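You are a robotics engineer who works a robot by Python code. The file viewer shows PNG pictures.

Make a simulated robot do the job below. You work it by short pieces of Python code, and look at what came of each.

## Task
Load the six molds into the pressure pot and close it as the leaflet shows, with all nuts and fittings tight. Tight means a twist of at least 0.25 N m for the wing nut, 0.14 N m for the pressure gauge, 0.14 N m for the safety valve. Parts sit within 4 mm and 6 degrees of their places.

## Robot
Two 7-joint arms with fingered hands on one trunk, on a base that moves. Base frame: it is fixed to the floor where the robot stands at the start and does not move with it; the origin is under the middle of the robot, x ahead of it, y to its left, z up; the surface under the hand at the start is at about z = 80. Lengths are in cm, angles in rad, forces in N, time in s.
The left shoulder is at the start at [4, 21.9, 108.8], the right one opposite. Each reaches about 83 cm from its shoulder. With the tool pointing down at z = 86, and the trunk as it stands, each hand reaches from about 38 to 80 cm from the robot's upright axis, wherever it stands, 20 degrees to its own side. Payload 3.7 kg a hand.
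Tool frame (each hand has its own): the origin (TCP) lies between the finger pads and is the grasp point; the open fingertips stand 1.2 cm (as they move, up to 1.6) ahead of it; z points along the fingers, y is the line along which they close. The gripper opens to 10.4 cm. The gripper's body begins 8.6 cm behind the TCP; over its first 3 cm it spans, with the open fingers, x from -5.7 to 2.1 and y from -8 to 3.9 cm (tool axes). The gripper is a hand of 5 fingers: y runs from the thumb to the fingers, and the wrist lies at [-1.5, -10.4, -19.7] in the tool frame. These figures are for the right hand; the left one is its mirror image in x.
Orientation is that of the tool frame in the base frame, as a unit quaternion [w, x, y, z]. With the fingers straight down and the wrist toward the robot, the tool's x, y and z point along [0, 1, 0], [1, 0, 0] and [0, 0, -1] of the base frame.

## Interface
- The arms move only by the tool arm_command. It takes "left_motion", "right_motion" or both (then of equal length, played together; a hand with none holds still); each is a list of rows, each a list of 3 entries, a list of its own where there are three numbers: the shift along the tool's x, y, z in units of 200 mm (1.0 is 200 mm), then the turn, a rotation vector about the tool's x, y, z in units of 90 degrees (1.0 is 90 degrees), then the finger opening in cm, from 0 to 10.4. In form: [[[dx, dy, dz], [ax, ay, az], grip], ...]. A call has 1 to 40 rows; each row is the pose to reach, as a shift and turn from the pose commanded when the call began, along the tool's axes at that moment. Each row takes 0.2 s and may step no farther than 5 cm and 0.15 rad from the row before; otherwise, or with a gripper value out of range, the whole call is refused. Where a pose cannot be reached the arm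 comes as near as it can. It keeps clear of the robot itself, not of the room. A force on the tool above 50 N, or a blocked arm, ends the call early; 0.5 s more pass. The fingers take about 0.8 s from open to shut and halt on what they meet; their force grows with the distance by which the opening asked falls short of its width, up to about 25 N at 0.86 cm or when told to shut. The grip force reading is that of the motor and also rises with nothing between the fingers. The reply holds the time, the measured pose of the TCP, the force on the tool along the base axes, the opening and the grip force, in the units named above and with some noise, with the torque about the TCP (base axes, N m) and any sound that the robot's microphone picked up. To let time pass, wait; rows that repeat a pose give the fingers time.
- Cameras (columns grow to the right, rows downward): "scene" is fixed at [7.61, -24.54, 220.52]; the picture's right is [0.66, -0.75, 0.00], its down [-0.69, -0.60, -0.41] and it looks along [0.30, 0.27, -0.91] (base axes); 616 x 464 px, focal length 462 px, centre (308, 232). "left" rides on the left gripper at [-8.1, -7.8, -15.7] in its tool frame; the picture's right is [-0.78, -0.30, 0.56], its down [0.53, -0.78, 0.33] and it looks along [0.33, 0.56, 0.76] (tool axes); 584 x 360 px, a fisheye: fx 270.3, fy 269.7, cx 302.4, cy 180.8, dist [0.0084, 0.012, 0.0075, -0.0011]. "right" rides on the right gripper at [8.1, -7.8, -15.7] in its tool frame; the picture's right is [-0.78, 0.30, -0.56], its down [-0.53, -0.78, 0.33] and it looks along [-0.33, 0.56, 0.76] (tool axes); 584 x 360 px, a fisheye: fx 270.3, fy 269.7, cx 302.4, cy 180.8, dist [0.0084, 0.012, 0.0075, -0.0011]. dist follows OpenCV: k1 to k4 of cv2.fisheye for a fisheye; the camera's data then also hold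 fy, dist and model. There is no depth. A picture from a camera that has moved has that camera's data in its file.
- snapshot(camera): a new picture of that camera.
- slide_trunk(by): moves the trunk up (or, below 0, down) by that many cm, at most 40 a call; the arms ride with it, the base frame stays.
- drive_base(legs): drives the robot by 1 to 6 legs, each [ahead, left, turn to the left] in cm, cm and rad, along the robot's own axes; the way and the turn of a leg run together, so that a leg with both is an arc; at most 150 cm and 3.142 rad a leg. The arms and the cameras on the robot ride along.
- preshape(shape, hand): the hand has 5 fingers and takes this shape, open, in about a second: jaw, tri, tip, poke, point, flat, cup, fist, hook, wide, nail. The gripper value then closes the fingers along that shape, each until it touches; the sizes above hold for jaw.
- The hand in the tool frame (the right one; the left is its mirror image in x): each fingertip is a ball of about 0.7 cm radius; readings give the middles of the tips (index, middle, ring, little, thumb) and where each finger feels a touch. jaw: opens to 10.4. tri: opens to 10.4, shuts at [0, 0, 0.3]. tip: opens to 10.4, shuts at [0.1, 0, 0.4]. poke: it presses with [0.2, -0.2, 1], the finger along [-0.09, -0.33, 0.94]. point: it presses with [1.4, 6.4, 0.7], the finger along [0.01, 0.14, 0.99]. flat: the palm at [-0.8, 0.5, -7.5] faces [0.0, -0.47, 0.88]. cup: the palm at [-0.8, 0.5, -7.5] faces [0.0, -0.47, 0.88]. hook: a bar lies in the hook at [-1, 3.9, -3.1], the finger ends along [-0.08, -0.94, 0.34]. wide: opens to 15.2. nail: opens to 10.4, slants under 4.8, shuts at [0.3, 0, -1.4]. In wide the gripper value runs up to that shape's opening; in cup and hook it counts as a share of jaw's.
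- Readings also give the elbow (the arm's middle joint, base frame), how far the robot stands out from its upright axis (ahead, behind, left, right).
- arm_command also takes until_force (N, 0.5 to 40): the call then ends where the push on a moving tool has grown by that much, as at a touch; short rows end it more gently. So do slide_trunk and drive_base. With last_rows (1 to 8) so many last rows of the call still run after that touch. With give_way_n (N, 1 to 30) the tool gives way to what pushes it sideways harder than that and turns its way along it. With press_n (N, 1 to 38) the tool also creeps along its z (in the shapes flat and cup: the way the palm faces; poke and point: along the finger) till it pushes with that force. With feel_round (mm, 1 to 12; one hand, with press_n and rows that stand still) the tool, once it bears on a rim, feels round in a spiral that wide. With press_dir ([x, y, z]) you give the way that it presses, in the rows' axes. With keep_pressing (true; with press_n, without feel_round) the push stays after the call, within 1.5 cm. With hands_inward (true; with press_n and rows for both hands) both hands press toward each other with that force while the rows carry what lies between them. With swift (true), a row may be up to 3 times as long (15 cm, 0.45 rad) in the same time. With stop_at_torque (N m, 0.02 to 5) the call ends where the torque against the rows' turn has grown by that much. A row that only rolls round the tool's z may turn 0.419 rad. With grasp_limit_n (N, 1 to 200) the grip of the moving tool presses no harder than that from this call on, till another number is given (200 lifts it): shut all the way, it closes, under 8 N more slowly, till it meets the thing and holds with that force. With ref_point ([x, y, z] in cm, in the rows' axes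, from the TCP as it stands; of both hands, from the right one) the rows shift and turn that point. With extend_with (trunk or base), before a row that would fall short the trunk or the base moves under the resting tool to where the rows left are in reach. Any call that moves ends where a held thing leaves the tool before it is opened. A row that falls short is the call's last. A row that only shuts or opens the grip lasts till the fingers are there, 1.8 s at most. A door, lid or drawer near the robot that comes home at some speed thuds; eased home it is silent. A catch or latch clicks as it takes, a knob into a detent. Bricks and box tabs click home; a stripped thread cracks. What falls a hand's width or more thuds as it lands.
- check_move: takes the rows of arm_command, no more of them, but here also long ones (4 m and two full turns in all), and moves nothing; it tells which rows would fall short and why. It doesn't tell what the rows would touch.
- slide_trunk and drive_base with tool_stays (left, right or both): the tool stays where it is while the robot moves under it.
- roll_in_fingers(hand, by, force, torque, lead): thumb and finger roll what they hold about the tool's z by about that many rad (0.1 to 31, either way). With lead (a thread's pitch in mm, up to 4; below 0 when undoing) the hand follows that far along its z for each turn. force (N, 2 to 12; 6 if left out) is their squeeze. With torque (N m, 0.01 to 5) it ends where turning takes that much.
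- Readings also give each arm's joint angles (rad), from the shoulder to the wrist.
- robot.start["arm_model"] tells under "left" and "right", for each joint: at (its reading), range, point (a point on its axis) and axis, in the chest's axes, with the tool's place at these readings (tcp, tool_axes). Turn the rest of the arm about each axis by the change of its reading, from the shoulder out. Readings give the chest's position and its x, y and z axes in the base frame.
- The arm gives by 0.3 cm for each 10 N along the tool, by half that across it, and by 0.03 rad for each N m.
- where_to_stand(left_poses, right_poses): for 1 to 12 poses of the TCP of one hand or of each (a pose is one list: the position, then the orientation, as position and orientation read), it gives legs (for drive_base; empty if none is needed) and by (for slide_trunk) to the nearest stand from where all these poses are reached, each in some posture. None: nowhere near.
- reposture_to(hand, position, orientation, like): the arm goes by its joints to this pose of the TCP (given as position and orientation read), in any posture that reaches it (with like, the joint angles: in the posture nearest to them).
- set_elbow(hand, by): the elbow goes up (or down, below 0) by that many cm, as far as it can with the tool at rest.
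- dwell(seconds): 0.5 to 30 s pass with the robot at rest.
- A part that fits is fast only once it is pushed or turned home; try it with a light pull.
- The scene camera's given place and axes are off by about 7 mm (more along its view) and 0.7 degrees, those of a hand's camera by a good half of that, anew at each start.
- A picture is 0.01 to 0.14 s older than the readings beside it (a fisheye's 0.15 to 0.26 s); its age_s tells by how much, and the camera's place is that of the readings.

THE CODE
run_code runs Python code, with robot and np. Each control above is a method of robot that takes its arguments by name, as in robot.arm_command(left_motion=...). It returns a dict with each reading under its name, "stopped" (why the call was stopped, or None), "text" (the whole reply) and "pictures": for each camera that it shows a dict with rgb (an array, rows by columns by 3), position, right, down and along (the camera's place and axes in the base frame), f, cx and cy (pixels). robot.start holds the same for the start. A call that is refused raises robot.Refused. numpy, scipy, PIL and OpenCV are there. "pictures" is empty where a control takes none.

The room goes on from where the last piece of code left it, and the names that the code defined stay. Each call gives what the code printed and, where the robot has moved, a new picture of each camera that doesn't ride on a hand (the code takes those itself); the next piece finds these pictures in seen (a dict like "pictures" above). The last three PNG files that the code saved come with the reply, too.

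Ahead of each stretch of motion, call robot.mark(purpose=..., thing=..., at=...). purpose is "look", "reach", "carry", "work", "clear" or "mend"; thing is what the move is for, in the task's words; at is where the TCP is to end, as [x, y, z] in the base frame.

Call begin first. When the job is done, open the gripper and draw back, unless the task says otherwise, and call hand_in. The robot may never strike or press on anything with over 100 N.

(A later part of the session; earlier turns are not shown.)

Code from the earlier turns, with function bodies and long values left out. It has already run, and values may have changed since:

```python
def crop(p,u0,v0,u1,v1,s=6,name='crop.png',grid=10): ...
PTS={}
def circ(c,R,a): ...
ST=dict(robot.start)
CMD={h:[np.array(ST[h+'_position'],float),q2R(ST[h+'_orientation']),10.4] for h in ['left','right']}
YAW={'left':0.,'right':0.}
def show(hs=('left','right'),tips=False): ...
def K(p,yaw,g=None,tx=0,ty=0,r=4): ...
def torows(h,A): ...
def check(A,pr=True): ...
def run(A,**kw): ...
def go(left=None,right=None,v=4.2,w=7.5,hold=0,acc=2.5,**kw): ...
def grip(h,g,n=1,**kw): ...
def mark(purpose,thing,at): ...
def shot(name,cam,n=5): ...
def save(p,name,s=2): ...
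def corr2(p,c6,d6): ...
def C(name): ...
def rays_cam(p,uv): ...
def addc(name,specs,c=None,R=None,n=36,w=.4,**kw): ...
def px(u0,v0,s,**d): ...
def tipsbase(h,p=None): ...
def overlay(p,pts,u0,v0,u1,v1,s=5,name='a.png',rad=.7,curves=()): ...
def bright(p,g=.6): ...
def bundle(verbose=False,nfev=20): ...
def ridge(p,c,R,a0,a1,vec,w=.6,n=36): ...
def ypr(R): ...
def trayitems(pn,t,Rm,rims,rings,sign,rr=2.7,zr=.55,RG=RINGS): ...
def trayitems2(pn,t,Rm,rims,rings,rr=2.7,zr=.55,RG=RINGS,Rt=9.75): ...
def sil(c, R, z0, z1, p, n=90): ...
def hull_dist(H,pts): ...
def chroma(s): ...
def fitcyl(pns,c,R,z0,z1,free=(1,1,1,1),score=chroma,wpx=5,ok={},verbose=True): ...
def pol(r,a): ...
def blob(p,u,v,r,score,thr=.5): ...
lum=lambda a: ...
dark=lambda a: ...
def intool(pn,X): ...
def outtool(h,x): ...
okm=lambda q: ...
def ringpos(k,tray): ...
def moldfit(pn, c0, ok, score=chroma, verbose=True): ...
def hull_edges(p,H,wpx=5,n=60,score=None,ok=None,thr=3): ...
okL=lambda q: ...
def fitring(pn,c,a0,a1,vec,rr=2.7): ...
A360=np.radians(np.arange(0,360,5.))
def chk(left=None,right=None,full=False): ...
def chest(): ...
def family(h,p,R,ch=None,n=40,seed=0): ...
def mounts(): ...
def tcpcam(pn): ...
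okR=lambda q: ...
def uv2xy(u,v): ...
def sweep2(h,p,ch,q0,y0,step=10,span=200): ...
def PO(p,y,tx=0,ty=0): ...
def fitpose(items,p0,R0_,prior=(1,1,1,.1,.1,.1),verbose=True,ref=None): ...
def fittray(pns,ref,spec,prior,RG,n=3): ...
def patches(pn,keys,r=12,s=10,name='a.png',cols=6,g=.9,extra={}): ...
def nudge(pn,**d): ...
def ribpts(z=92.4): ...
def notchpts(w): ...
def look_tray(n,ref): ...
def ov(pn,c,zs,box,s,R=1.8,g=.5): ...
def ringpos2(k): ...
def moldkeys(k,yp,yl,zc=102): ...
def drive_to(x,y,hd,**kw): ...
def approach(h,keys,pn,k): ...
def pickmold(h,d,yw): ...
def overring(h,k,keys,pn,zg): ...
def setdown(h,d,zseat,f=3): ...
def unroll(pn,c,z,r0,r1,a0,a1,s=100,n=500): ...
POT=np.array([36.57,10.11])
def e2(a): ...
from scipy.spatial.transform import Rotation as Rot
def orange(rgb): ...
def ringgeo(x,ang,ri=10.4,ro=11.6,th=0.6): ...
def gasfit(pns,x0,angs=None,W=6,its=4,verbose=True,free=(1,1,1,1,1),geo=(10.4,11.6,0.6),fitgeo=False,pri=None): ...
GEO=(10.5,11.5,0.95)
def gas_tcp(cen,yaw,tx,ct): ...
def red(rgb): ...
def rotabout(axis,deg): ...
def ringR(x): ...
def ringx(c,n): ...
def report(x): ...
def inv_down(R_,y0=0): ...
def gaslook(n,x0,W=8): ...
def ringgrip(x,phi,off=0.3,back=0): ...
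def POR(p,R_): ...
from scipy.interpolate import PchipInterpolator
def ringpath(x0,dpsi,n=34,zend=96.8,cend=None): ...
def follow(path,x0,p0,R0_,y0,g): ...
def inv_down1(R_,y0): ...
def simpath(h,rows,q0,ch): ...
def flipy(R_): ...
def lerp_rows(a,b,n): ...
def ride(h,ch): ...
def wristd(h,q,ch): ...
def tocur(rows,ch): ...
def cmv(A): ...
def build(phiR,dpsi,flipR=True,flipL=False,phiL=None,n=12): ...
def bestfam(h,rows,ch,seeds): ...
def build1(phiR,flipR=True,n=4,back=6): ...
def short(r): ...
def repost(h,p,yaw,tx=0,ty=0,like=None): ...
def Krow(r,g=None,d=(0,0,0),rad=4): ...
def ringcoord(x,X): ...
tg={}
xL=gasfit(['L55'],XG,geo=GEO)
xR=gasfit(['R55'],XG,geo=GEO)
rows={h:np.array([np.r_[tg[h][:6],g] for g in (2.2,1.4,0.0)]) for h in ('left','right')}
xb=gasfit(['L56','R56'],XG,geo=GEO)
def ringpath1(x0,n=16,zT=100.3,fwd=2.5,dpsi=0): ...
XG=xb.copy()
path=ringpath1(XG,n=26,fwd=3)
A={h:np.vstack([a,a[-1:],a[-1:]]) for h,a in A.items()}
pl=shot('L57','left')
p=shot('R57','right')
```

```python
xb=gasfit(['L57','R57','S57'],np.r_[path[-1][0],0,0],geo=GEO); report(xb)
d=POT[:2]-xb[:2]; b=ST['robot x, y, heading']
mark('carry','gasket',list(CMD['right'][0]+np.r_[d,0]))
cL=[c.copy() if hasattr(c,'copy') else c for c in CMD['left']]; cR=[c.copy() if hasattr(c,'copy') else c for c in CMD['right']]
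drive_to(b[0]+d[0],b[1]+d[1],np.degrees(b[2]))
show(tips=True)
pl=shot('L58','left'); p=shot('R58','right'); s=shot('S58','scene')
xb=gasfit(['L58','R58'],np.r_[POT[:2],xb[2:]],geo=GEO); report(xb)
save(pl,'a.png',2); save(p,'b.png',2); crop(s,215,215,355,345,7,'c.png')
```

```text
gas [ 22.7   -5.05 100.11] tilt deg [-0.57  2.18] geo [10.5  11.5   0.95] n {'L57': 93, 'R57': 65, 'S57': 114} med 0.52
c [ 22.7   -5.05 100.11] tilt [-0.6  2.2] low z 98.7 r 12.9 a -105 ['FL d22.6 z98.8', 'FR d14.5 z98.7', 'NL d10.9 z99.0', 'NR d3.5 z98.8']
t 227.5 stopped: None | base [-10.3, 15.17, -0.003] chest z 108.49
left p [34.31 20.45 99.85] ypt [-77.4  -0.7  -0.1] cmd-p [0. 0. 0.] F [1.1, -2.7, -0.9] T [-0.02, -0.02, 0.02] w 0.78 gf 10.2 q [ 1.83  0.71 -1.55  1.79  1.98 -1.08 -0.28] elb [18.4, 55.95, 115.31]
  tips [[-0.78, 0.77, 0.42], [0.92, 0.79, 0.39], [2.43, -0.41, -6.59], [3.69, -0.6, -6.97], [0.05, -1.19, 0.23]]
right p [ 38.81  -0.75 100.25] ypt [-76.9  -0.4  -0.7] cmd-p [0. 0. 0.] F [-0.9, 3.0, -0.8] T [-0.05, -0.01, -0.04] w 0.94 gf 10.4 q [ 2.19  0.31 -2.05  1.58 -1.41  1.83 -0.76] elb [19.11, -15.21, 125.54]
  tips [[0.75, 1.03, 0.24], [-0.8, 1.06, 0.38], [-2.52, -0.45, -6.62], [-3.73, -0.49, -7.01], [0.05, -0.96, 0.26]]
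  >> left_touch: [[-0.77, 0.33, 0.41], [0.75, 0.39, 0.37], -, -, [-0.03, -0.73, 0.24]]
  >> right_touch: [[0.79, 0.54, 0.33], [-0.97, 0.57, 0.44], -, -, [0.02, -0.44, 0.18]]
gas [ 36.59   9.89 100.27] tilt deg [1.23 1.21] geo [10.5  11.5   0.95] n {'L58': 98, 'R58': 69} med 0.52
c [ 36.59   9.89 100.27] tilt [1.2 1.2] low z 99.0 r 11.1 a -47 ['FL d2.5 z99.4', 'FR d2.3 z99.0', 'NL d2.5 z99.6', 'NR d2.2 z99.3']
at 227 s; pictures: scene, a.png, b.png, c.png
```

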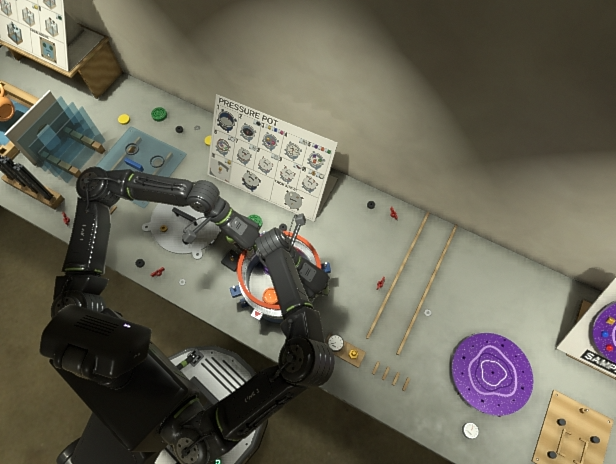

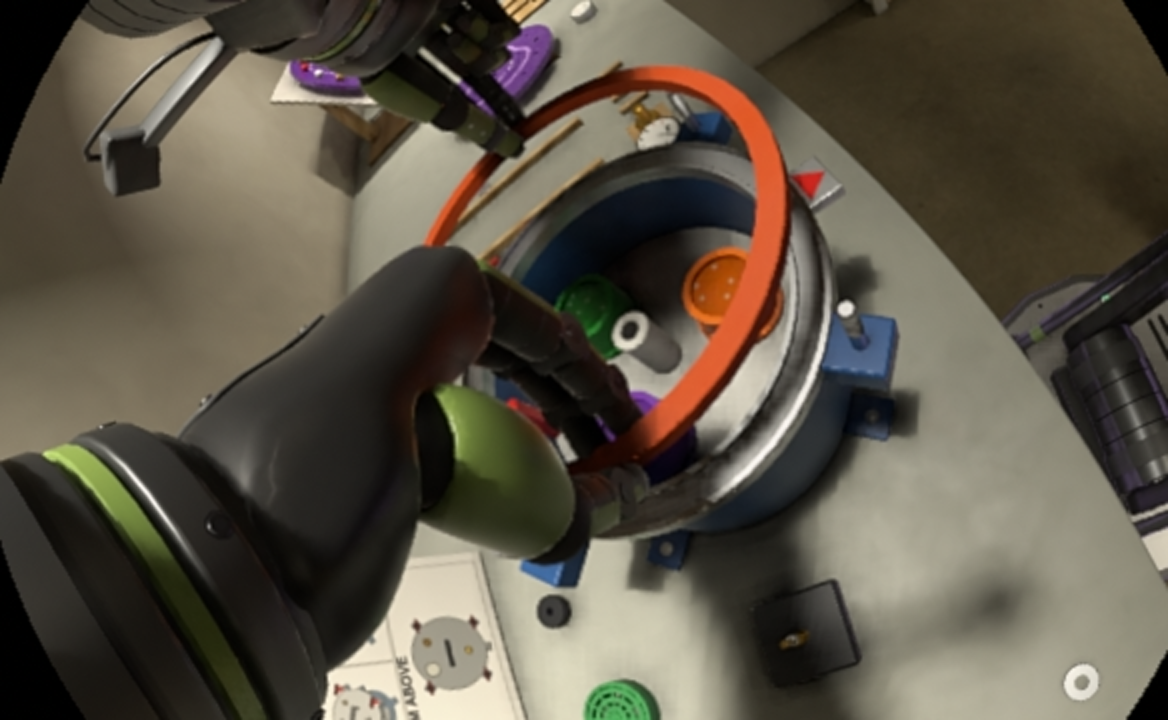

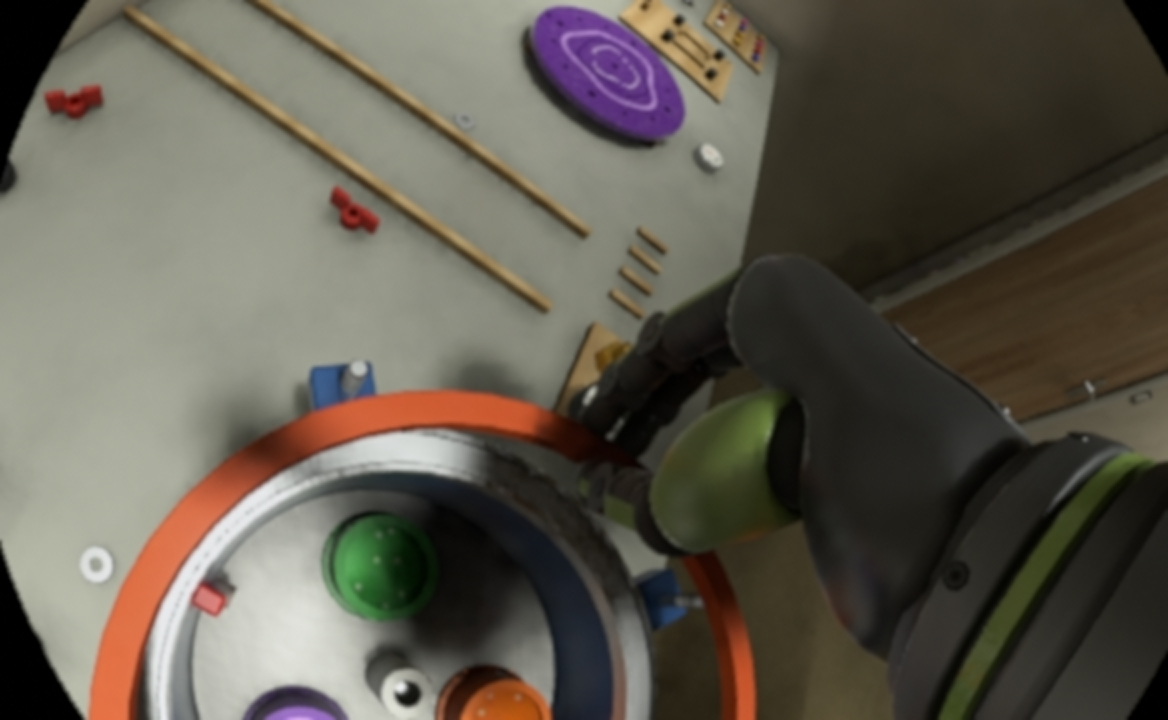

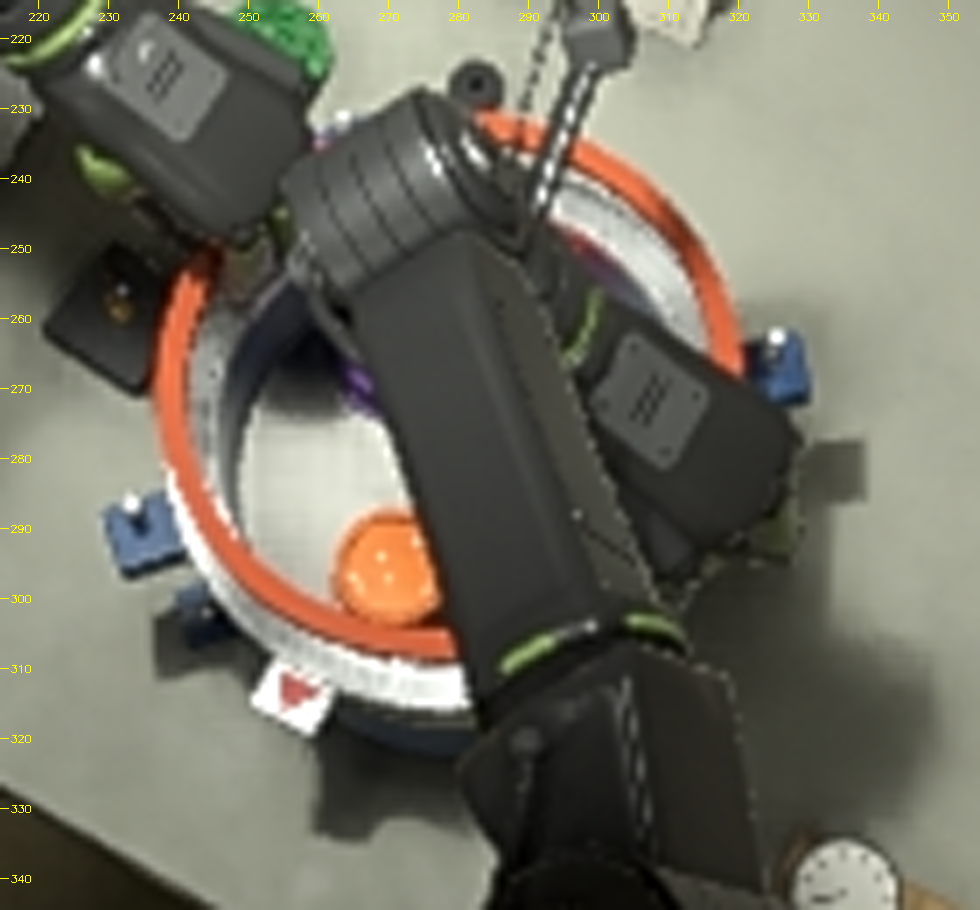

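```python
def rigid2(cen,shift,rv=(0,0,0),n=6,hold=2,g=0):
    out={}
    for h in ('left','right'):
        p0,R0_=CMD[h][0].copy(),CMD[h][1].copy(); rows=[]; y0=YAW[h]
        for t in np.linspace(0,1,n+1)[1:]:
            t=3*t*t-2*t**3 if n>2 else t
            Q=Rot.from_rotvec(np.radians(rv)*t).as_matrix()
            rows.append(np.r_[cen+Q@(p0-cen)+np.array(shift)*t,inv_down1(Q@R0_,y0),g])
        out[h]=np.array(rows+[rows[-1]]*hold)
    return out
xb=gasfit(['L58','R58','S58'],xb,geo=GEO)
A=rigid2(xb[:3],[POT[0]-xb[0],POT[1]-xb[1],96.3-xb[2]],[0,-1.2,0],n=6)
mark('carry','gasket',[38.8,-0.6,94.8])
r=run(A)
show(tips=False)
pl=shot('L59','left'); p=shot('R59','right'); s=shot('S59','scene')
x0=np.r_[POT[:2],96.3,0,0]
xL=gasfit(['L59'],x0,geo=GEO); xR=gasfit(['R59'],x0,geo=GEO); xS=gasfit(['S59'],x0,geo=GEO,free=(1,1,0,0,0)); xb=gasfit(['L59','R59','S59'],x0,geo=GEO)
c=np.r_[POT[:2],93.9]
cur=[circ(c,r_,A360) for r_ in (10.0,12.0)]
studs=[[42.69,21.96,97.05],[47.18,1.97,97.05],[24.94,16.72,97.05],[28.82,-0.75,97.05]]
overlay(pl,studs,220,40,470,300,4,'a.png',rad=0.4,curves=cur); overlay(p,studs,20,140,400,360,3,'b.png',rad=0.4,curves=cur)
```

```text
gas [ 36.59   9.91 100.27] tilt deg [1.16 1.27] geo [10.5  11.5   0.95] n {'L58': 98, 'R58': 69, 'S58': 102} med 0.44
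t 229.1 stopped: None | base [-10.3, 15.17, -0.003] chest z 108.39
left p [34.1  20.66 95.85] ypt [-77.3  -0.7   0.8] cmd-p [ 0.2  -0.01 -0.02] F [0.7, -2.4, -1.1] T [-0.06, 0.06, 0.03] w 0.77 gf 10.3 q [ 1.76  0.74 -1.58  1.85  1.88 -1.   -0.27] elb [18.13, 56.65, 113.24]
right p [38.86 -0.68 96.35] ypt [-76.8  -0.8   0.6] cmd-p [-0.07  0.13 -0.03] F [-1.3, 2.3, -1.1] T [-0.01, 0.03, 0.01] w 0.89 gf 10.3 q [ 2.13  0.31 -2.08  1.64 -1.46  1.77 -0.67] elb [20.36, -15.01, 124.02]
  >> left_mean force: [0.44, -3.34, -0.72]
  >> left_touch: [[-0.78, 0.3, 0.37], [0.73, 0.33, 0.39], -, -, [0.05, -0.66, 0.17]]
  >> right_mean force: [-0.72, 2.89, -0.87]
  >> right_touch: [[0.82, 0.46, 0.23], [-0.87, 0.53, 0.39], -, -, [-0.01, -0.54, 0.32]]
  >> left joints allow a turn about the tool's z of: [2.269, -2.269]
  >> right joints allow a turn about the tool's z of: [4.014, -2.094]
gas [36.52  9.25 95.63] tilt deg [-0.5  -0.89] geo [10.5  11.5   0.95] n {'L59': 102} med 0.61
gas [36.43 10.04 96.24] tilt deg [0.55 0.41] geo [10.5  11.5   0.95] n {'R59': 69} med 0.27
gas [36.46 10.16 96.3 ] tilt deg [0. 0.] geo [10.5  11.5   0.95] n {'S59': 110} med 0.23
gas [36.44 10.05 96.23] tilt deg [0.52 0.32] geo [10.5  11.5   0.95] n {'L59': 98, 'R59': 69, 'S59': 110} med 0.33
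at 229 s; pictures: scene, a.png, b.png
```

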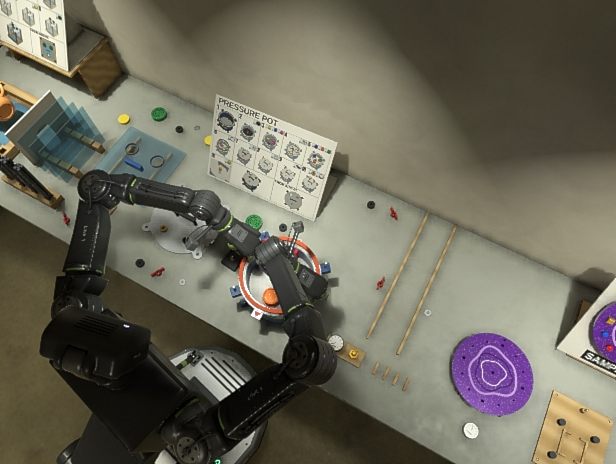

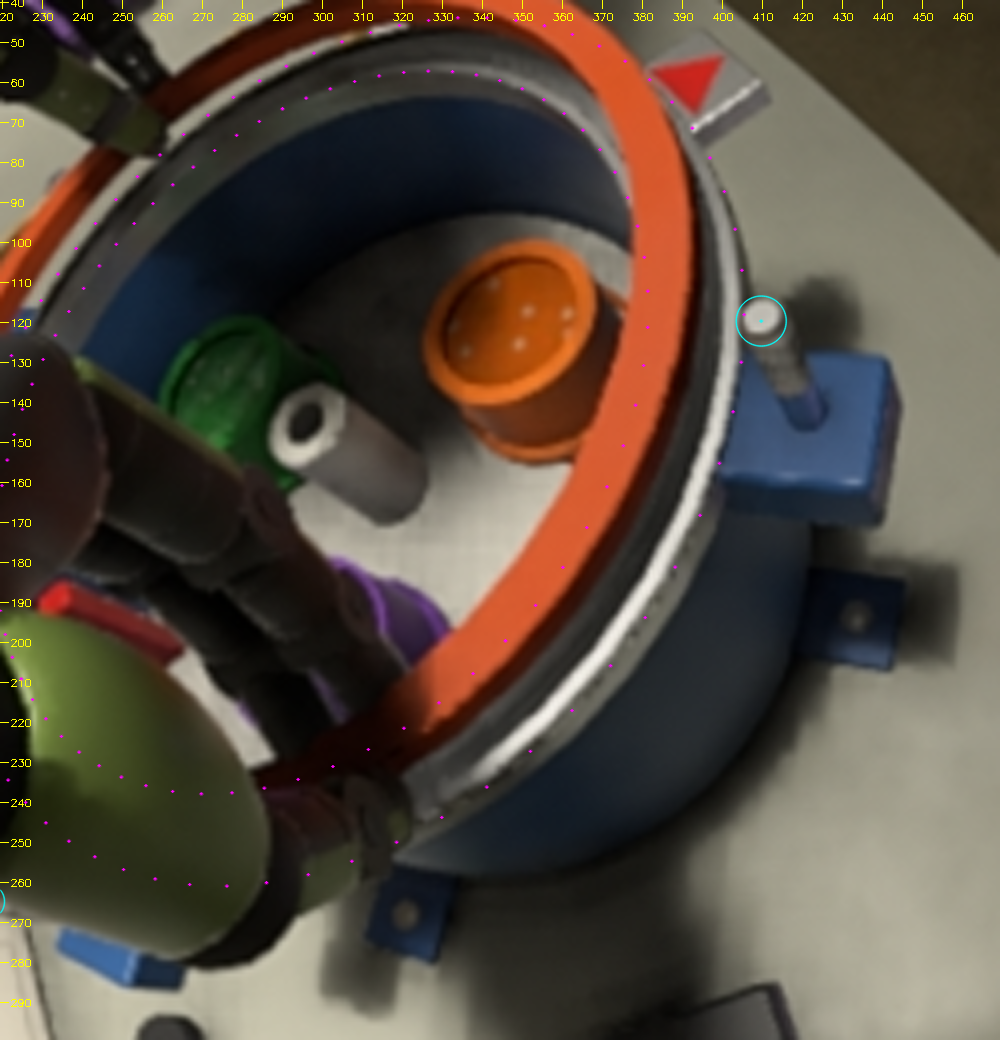

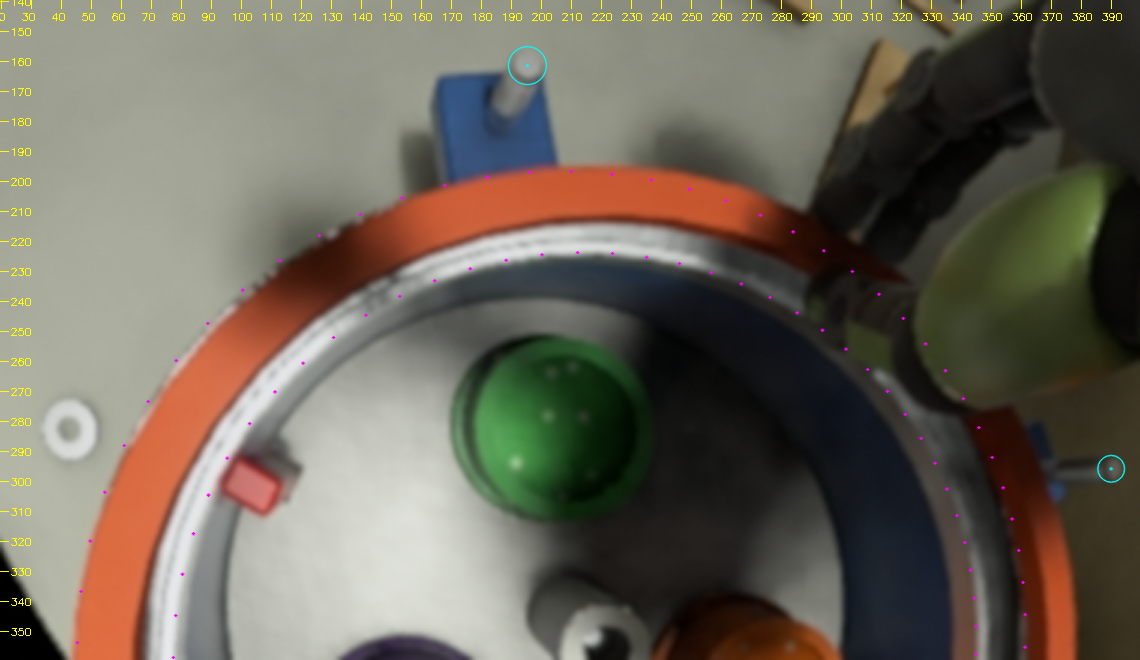

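```python
A1=rigid2(xb[:3],[0.14,0.05,-0.4],[-0.4,0,0],n=2,hold=0)
A={h:np.vstack([a]+[a[-1]+[0,0,-0.2*k,0,0,0,0] for k in range(1,8)]) for h,a in A1.items()}
mark('carry','gasket',[38.9,-0.6,94.8])
r=run(A,until_force=2.5)
show(tips=True)
pl=shot('L60','left'); p=shot('R60','right'); s=shot('S60','scene')
x0=np.r_[POT[:2],95.0,0,0]
xR=gasfit(['R60'],x0,geo=GEO); xS=gasfit(['S60'],x0,geo=GEO,free=(1,1,0,0,0)); xb=gasfit(['L60','R60','S60'],x0,geo=GEO)
overlay(pl,studs,220,20,470,280,4,'a.png',rad=0.4,curves=cur); overlay(p,studs,20,140,400,360,3,'b.png',rad=0.4,curves=cur)
```

```text
t 230.8 stopped: stopped in row 6 (left hand): the force on the tool changed by as much as was asked; the commanded pose now lies on the row's line, as far along as the tool got | base [-10.3, 15.17, -0.003] chest z 108.39
left p [34.29 20.6  94.94] ypt [-77.3  -1.3   1. ] cmd-p [0. 0. 0.] F [1.5, -2.4, 0.0] T [-0.05, 0.05, 0.04] w 0.77 gf 9.5 q [ 1.74  0.74 -1.59  1.86  1.87 -0.98 -0.28] elb [18.35, 56.98, 112.59]
  tips [[-0.78, 0.77, 0.42], [0.92, 0.79, 0.39], [2.43, -0.41, -6.59], [3.69, -0.6, -6.97], [0.01, -1.33, 0.14]]
right p [38.9  -0.51 95.58] ypt [-76.8  -0.8   0.7] cmd-p [0. 0. 0.] F [0.5, 1.6, -0.1] T [0.0, -0.01, 0.0] w 0.89 gf 10.0 q [ 2.11  0.31 -2.08  1.64 -1.47  1.76 -0.66] elb [20.55, -14.95, 123.67]
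  tips [[0.75, 1.03, 0.24], [-0.87, 1.02, 0.35], [-2.52, -0.45, -6.62], [-3.73, -0.49, -7.01], [0.05, -0.96, 0.26]]
  >> left_touch: [[-0.86, 0.27, 0.4], [0.8, 0.31, 0.41], -, -, [0.07, -0.65, 0.22]]
  >> right_touch: [[0.79, 0.52, 0.3], [-0.88, 0.48, 0.4], -, -, [-0.03, -0.5, 0.27]]
  >> left joints allow a turn about the tool's z of: [2.269, -2.269]
  >> right joints allow a turn about the tool's z of: [4.014, -2.094]
  >> stopped in row 6 (left hand): the force on the tool changed by as much as was asked; the commanded pose now lies on the row's line, as far along as the tool got
gas [36.63 10.15 95.32] tilt deg [-0.89 -0.41] geo [10.5  11.5   0.95] n {'R60': 71} med 0.3
gas [36.69 10.32 95.  ] tilt deg [0. 0.] geo [10.5  11.5   0.95] n {'S60': 110} med 0.22
gas [36.57 10.08 95.47] tilt deg [ 0.56 -0.34] geo [10.5  11.5   0.95] n {'L60': 97, 'R60': 71, 'S60': 110} med 0.43
at 231 s; pictures: scene, a.png, b.png
```

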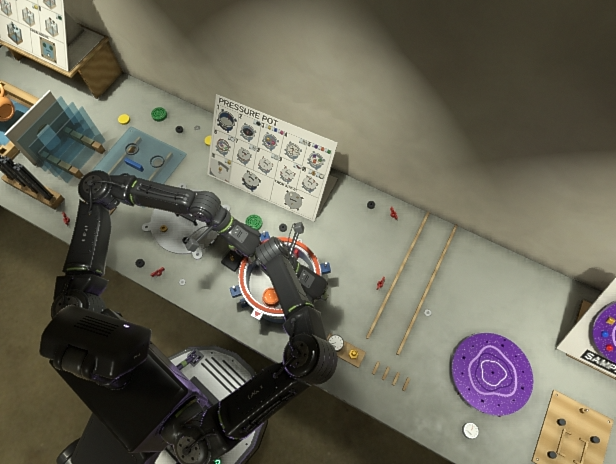

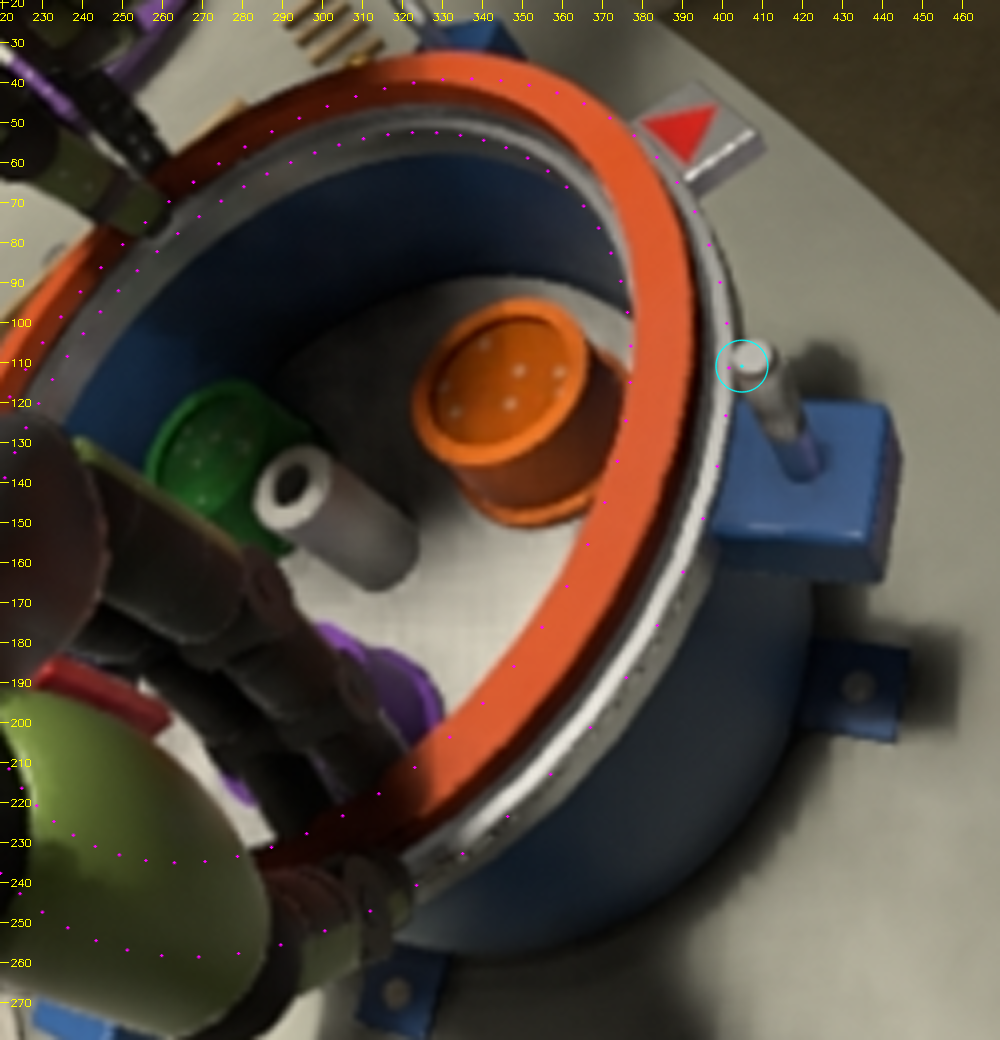

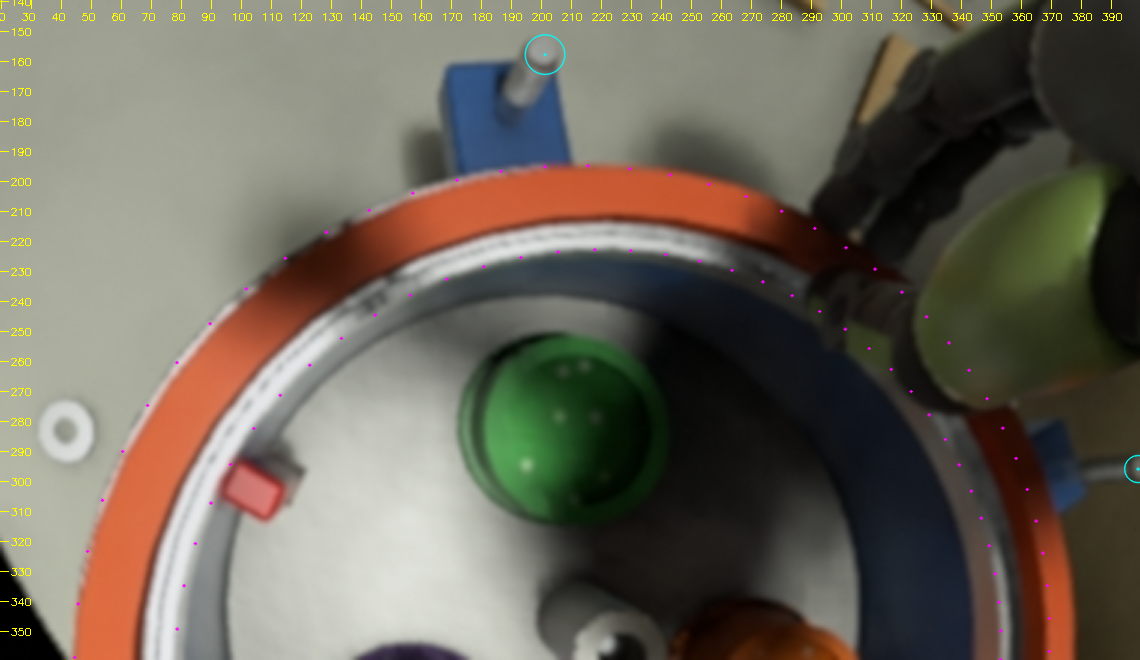

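```python
def cur_row(h):
    return np.r_[CMD[h][0],inv_down1(CMD[h][1],YAW[h]),CMD[h][2]]
l0,r0=cur_row('left'),cur_row('right')
def off(r,dz=0,g=None,dx=0,dy=0):
    o=r.copy(); o[:3]+=[dx,dy,dz]
    if g is not None: o[6]=g
    return o
A={'left':np.array([off(l0,0.03),off(l0,0.05),off(l0,0.05)]),'right':np.array([off(r0,-0.25),off(r0,-0.5,dy=0.05),off(r0,-0.5,dy=0.05)])}
run(A); show()
l0,r0=cur_row('left'),cur_row('right')
mark('clear','gasket',list(r0[:3]+[0,0,4]))
A={h:np.array([off(a,0,1.3),off(a,0.05,1.8),off(a,0.15,2.4),off(a,0.8,2.8),off(a,2.2,3),off(a,3.5,3),off(a,4,3),off(a,4,3)]) for h,a in (('left',l0),('right',r0))}
run(A); show(); print([l for l in ST['text'].split('\n') if 'sound' in l.lower()])
pl=shot('L61','left'); p=shot('R61','right'); s=shot('S61','scene')
x0=np.r_[POT[:2],94.6,0,0]
xR=gasfit(['R61'],x0,geo=GEO); xS=gasfit(['S61'],x0,geo=GEO,free=(1,1,0,0,0)); xb=gasfit(['L61','R61','S61'],x0,geo=GEO)
crop(pl,220,40,470,300,4,'a.png'); crop(p,20,140,400,360,3,'b.png')
```

```text
t 232.2 stopped: None | base [-10.3, 15.17, -0.003] chest z 108.39
left p [34.27 20.61 94.94] ypt [-77.3  -1.3   1. ] cmd-p [ 0.02 -0.01  0.05] F [0.9, -2.7, 0.0] T [-0.01, 0.03, -0.01] w 0.77 gf 9.7 q [ 1.74  0.74 -1.59  1.86  1.87 -0.98 -0.28] elb [18.35, 56.98, 112.59]
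right p [38.92 -0.59 95.19] ypt [-76.8  -0.8   0.7] cmd-p [-0.02  0.13 -0.11] F [-1.1, 2.2, -1.0] T [0.04, 0.0, -0.01] w 0.89 gf 10.2 q [ 2.1   0.31 -2.08  1.65 -1.48  1.76 -0.65] elb [20.5, -15.04, 123.16]
  >> left_touch: [[-0.94, 0.43, 0.52], [0.78, 0.3, 0.27], -, -, [-0.05, -0.59, 0.16]]
  >> right_touch: [[0.83, 0.55, 0.32], [-0.87, 0.52, 0.4], -, -, [0.07, -0.53, 0.17]]
  >> left joints allow a turn about the tool's z of: [2.269, -2.269]
  >> right joints allow a turn about the tool's z of: [4.014, -2.094]
t 235.6 stopped: None | base [-10.3, 15.17, -0.003] chest z 108.39
left p [34.31 20.55 99.02] ypt [-77.3  -1.2   1.1] cmd-p [-0.02  0.05 -0.03] F [-0.1, 0.7, 0.5] T [0.01, 0.0, 0.02] w 3.14 gf 0.1 q [ 1.79  0.73 -1.53  1.82  1.93 -1.06 -0.27] elb [18.41, 56.55, 114.07]
right p [38.84 -0.69 99.1 ] ypt [-76.9  -0.7   0.7] cmd-p [ 0.06  0.23 -0.02] F [-0.3, -0.2, 0.5] T [-0.04, 0.01, 0.04] w 3.12 gf 0.0 q [ 2.16  0.32 -2.05  1.61 -1.44  1.82 -0.72] elb [19.32, -15.12, 125.19]
  >> left joints allow a turn about the tool's z of: [2.269, -2.269]
  >> right joints allow a turn about the tool's z of: [4.014, -2.094]
[]
gas [36.36 10.13 94.77] tilt deg [-1.53 -0.46] geo [10.5  11.5   0.95] n {'R61': 68} med 0.4
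gas [36.59 10.22 94.6 ] tilt deg [0. 0.] geo [10.5  11.5   0.95] n {'S61': 98} med 0.23
gas [36.44 10.05 94.69] tilt deg [-0.11  1.02] geo [10.5  11.5   0.95] n {'L61': 100, 'R61': 68, 'S61': 96} med 0.52
at 236 s; pictures: scene, a.png, b.png
```

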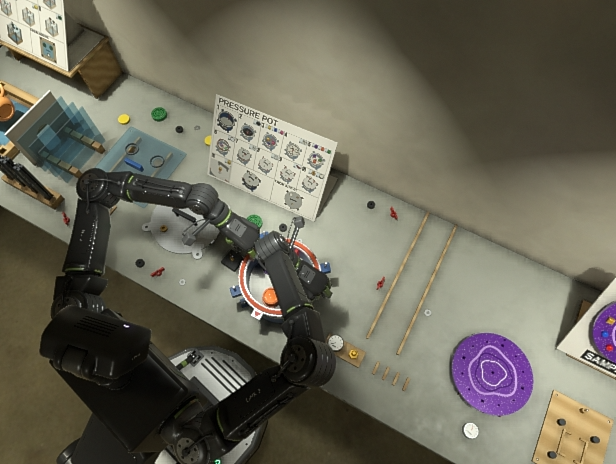

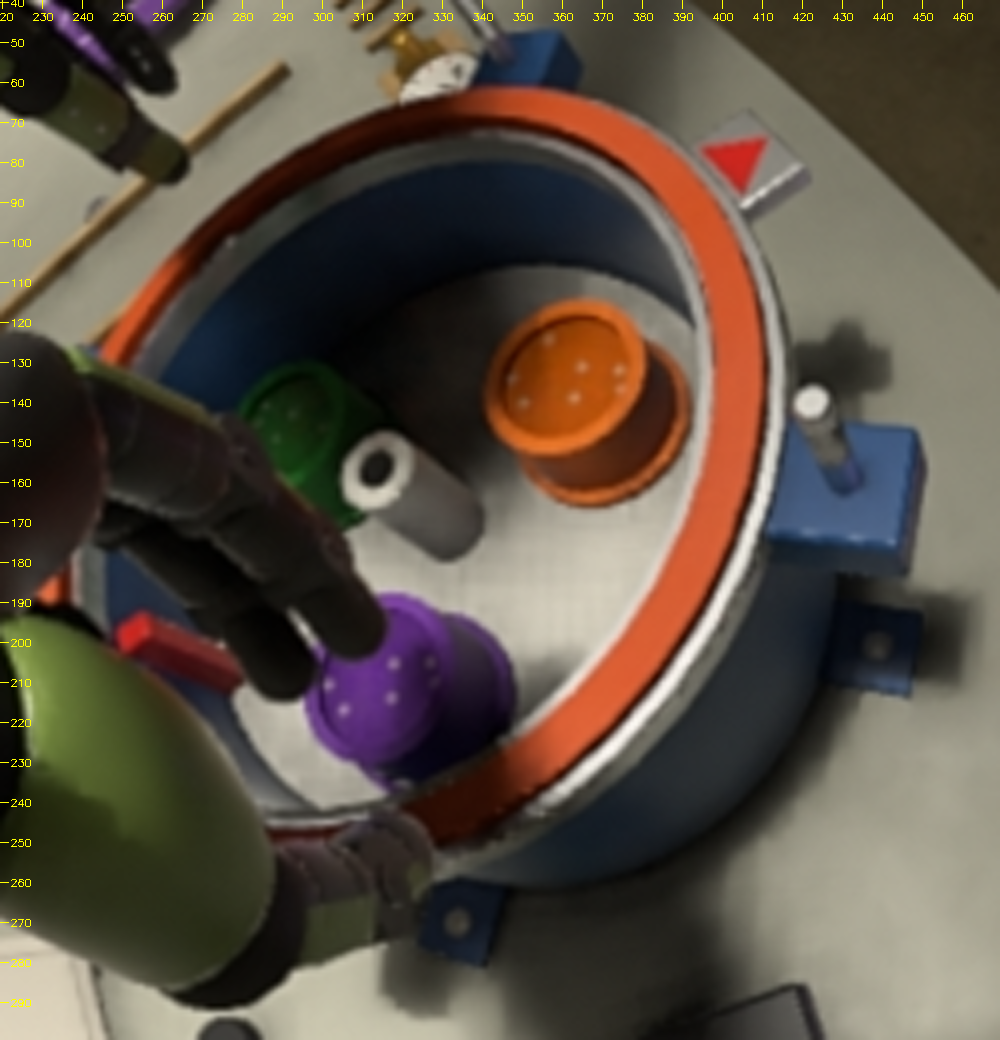

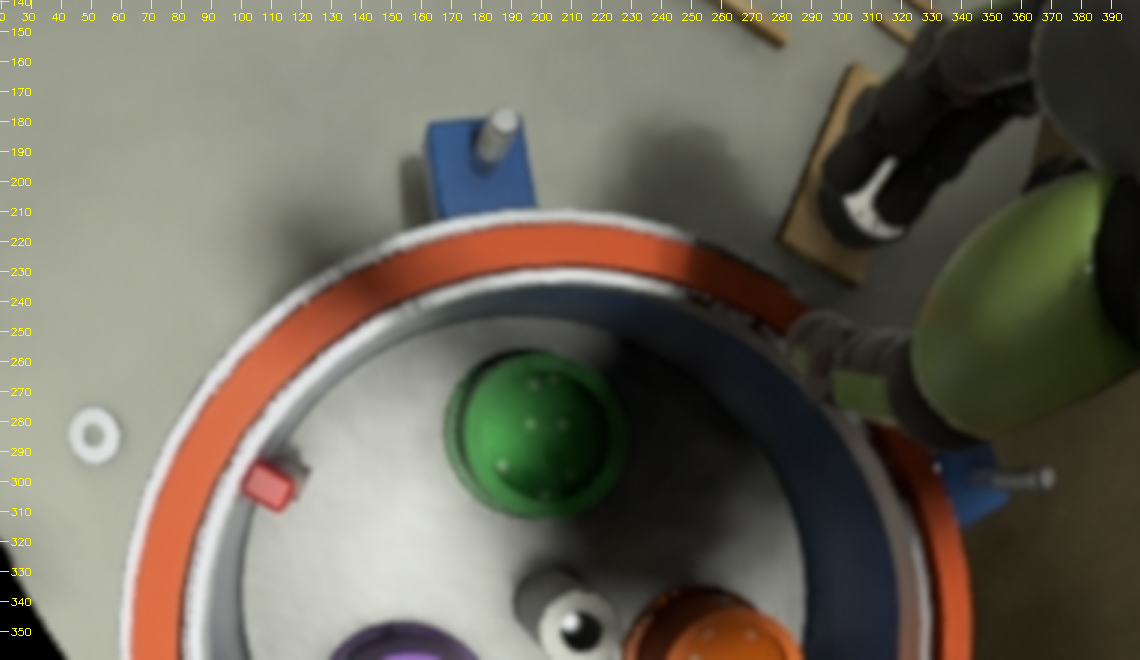

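```python
crop(C('L50'),270,180,450,360,6,'a.png'); crop(C('R50'),80,10,240,130,7,'b.png')
print({k:np.round(v,2).tolist() for k,v in PTS.items() if 'lid' in k or 'port' in k or 'vent' in k})
LID=np.array([33.7,50.0])
kr=[K([39,-5,102],-70,5),K([36,-26,104],0,5)]
print(chk(right=kr))
for y0,y1 in ((12.5,-167.5),(-167.5,12.5)):
    kl=[K([34,28,101],-65 if y0>0 else -90,4),K([*LID,95],y0,4),K([*LID,84.6],y0,4,r=0),K([*LID,97],y0,4),K([35,32,103],(y0+y1)/2,4),K([*POT[:2],103],y1,4),K([*POT[:2],99],y1,4)]
    print(y0,chk(left=kl,right=kr))
```

```text
{'lidFR': [45.05, 43.78, 81.06], 'lidNR': [27.25, 38.61, 80.97], 'lidFL': [41.24, 61.37, 81.02], 'portB': [28.1, 44.58, 82.22]}
ok 13
12.5 left rows 38-38/40 from [  37.   10.  102. -166.] to [  37.   10.  102. -166.] (row 38: joint 5, 6 at its end (1 is at the shoulder); short by 0.7 cm and 0.052 rad; another p
-167.5 ok 44
at 236 s; pictures: scene, a.png, b.png
```

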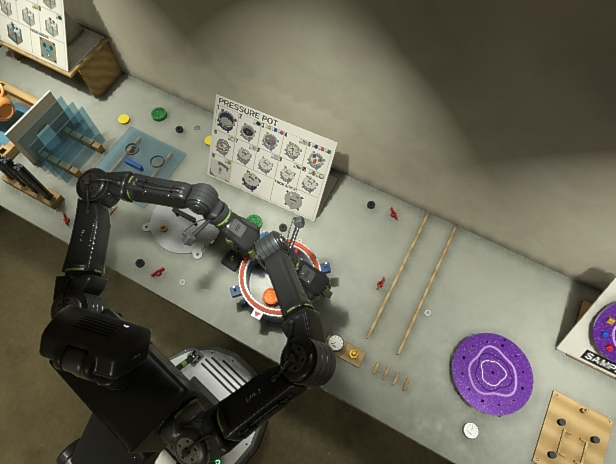

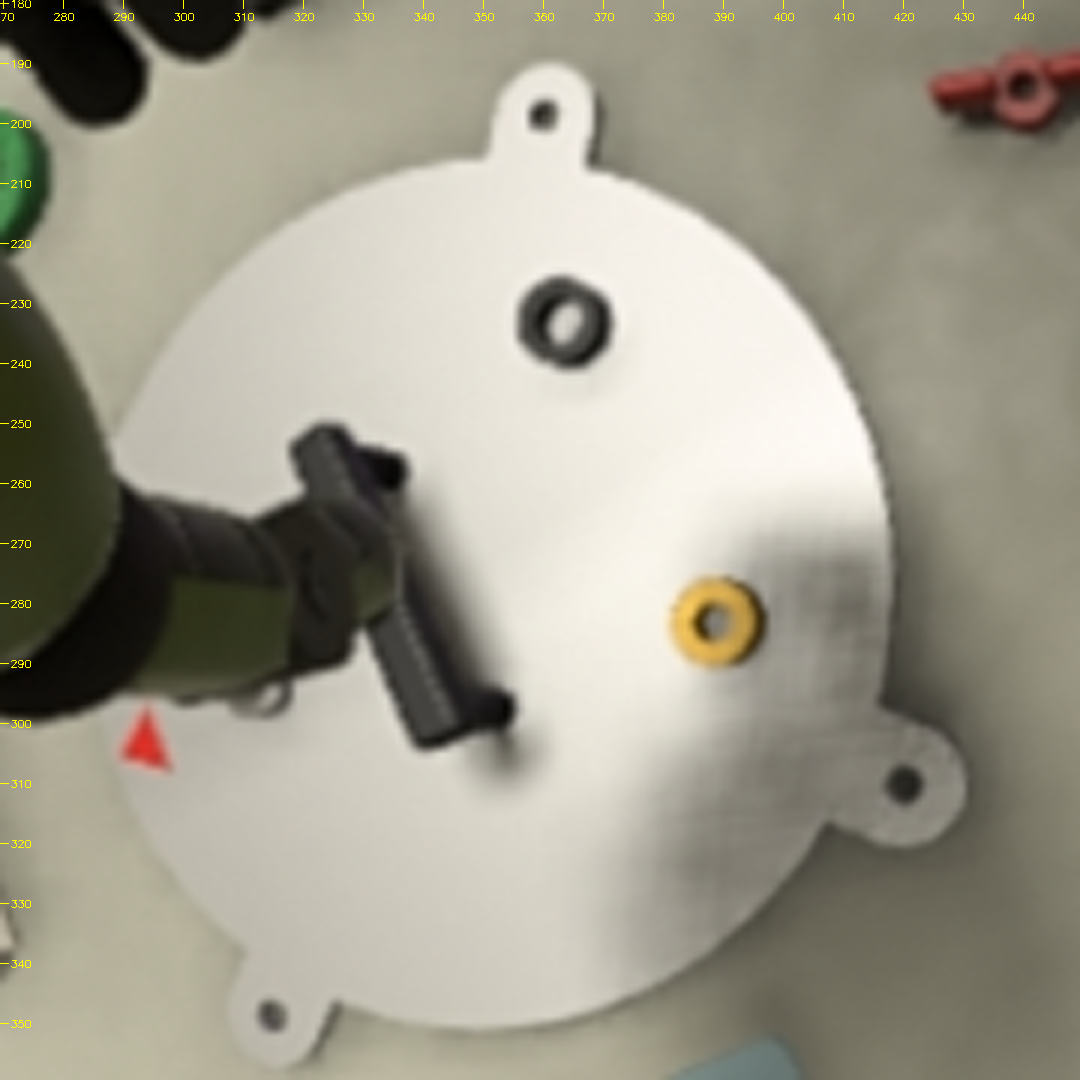

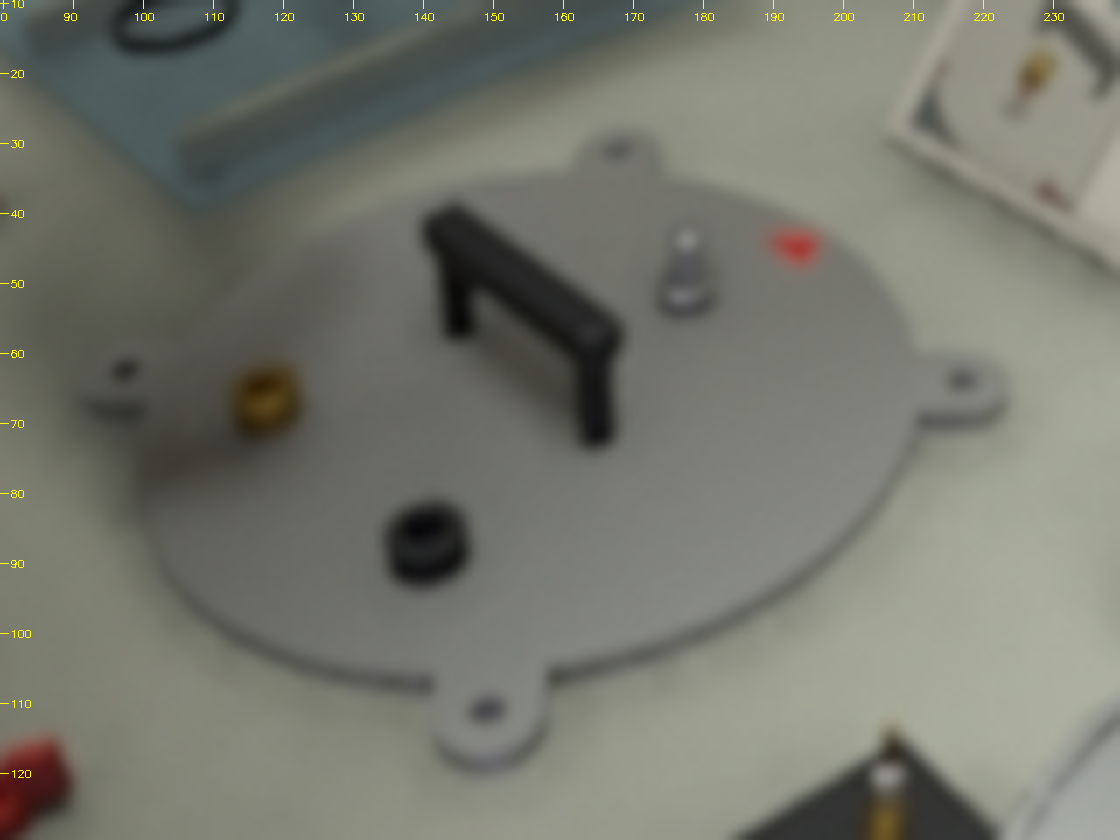

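```python
kr=[K([39.5,-5,102.5],-65,5),K([42,-16,104],25,5)]
kl=[K([34,28,102],-90,4),K([*LID,94],-167.5,3.6)]
print(chk(left=kl,right=kr))
mark('reach','lid',[33.7,50,84.6])
r=go(left=kl,right=kr,hold=1)
show()
pl=shot('L62','left'); p=shot('R62','right'); s=shot('S62','scene')
save(pl,'a.png',2); save(p,'b.png',2); crop(s,225,220,345,340,8,'c.png')
xb=gasfit(['S62'],np.r_[POT[:2],94.6,0,0],geo=GEO,free=(1,1,0,0,0)); xb=gasfit(['S62','R62'],xb,geo=GEO)
```

```text
ok 17
t 240.5 stopped: None | base [-10.3, 15.17, -0.003] chest z 108.21
left p [33.73 49.91 94.06] ypt [-167.5    0.1    0.3] cmd-p [-0.03  0.09 -0.06] F [0.1, 0.6, 1.2] T [0.0, 0.0, -0.01] w 3.65 gf 0.0 q [ 1.96  0.8  -2.08  1.22  2.26 -2.01 -2.53] elb [15.99, 58.63, 116.42]
right p [ 42.05 -16.16 103.93] ypt [24.   0.2 -0.1] cmd-p [-0.05  0.16  0.07] F [0.0, 0.0, 1.1] T [-0.05, -0.01, -0.01] w 4.95 gf 0.0 q [ 1.75  1.09 -1.3   1.63 -1.55  1.36 -3.  ] elb [9.7, -34.09, 111.63]
  >> left joints allow a turn about the tool's z of: [0.524, -5.411]
  >> right joints allow a turn about the tool's z of: [2.618, 0.0]
gas [36.57 10.22 94.6 ] tilt deg [0. 0.] geo [10.5  11.5   0.95] n {'S62': 180} med 0.24
gas [36.63 10.26 94.42] tilt deg [ 0.09 -0.66] geo [10.5  11.5   0.95] n {'S62': 180, 'R62': 118} med 0.36
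at 240 s; pictures: scene, a.png, b.png, c.png
```

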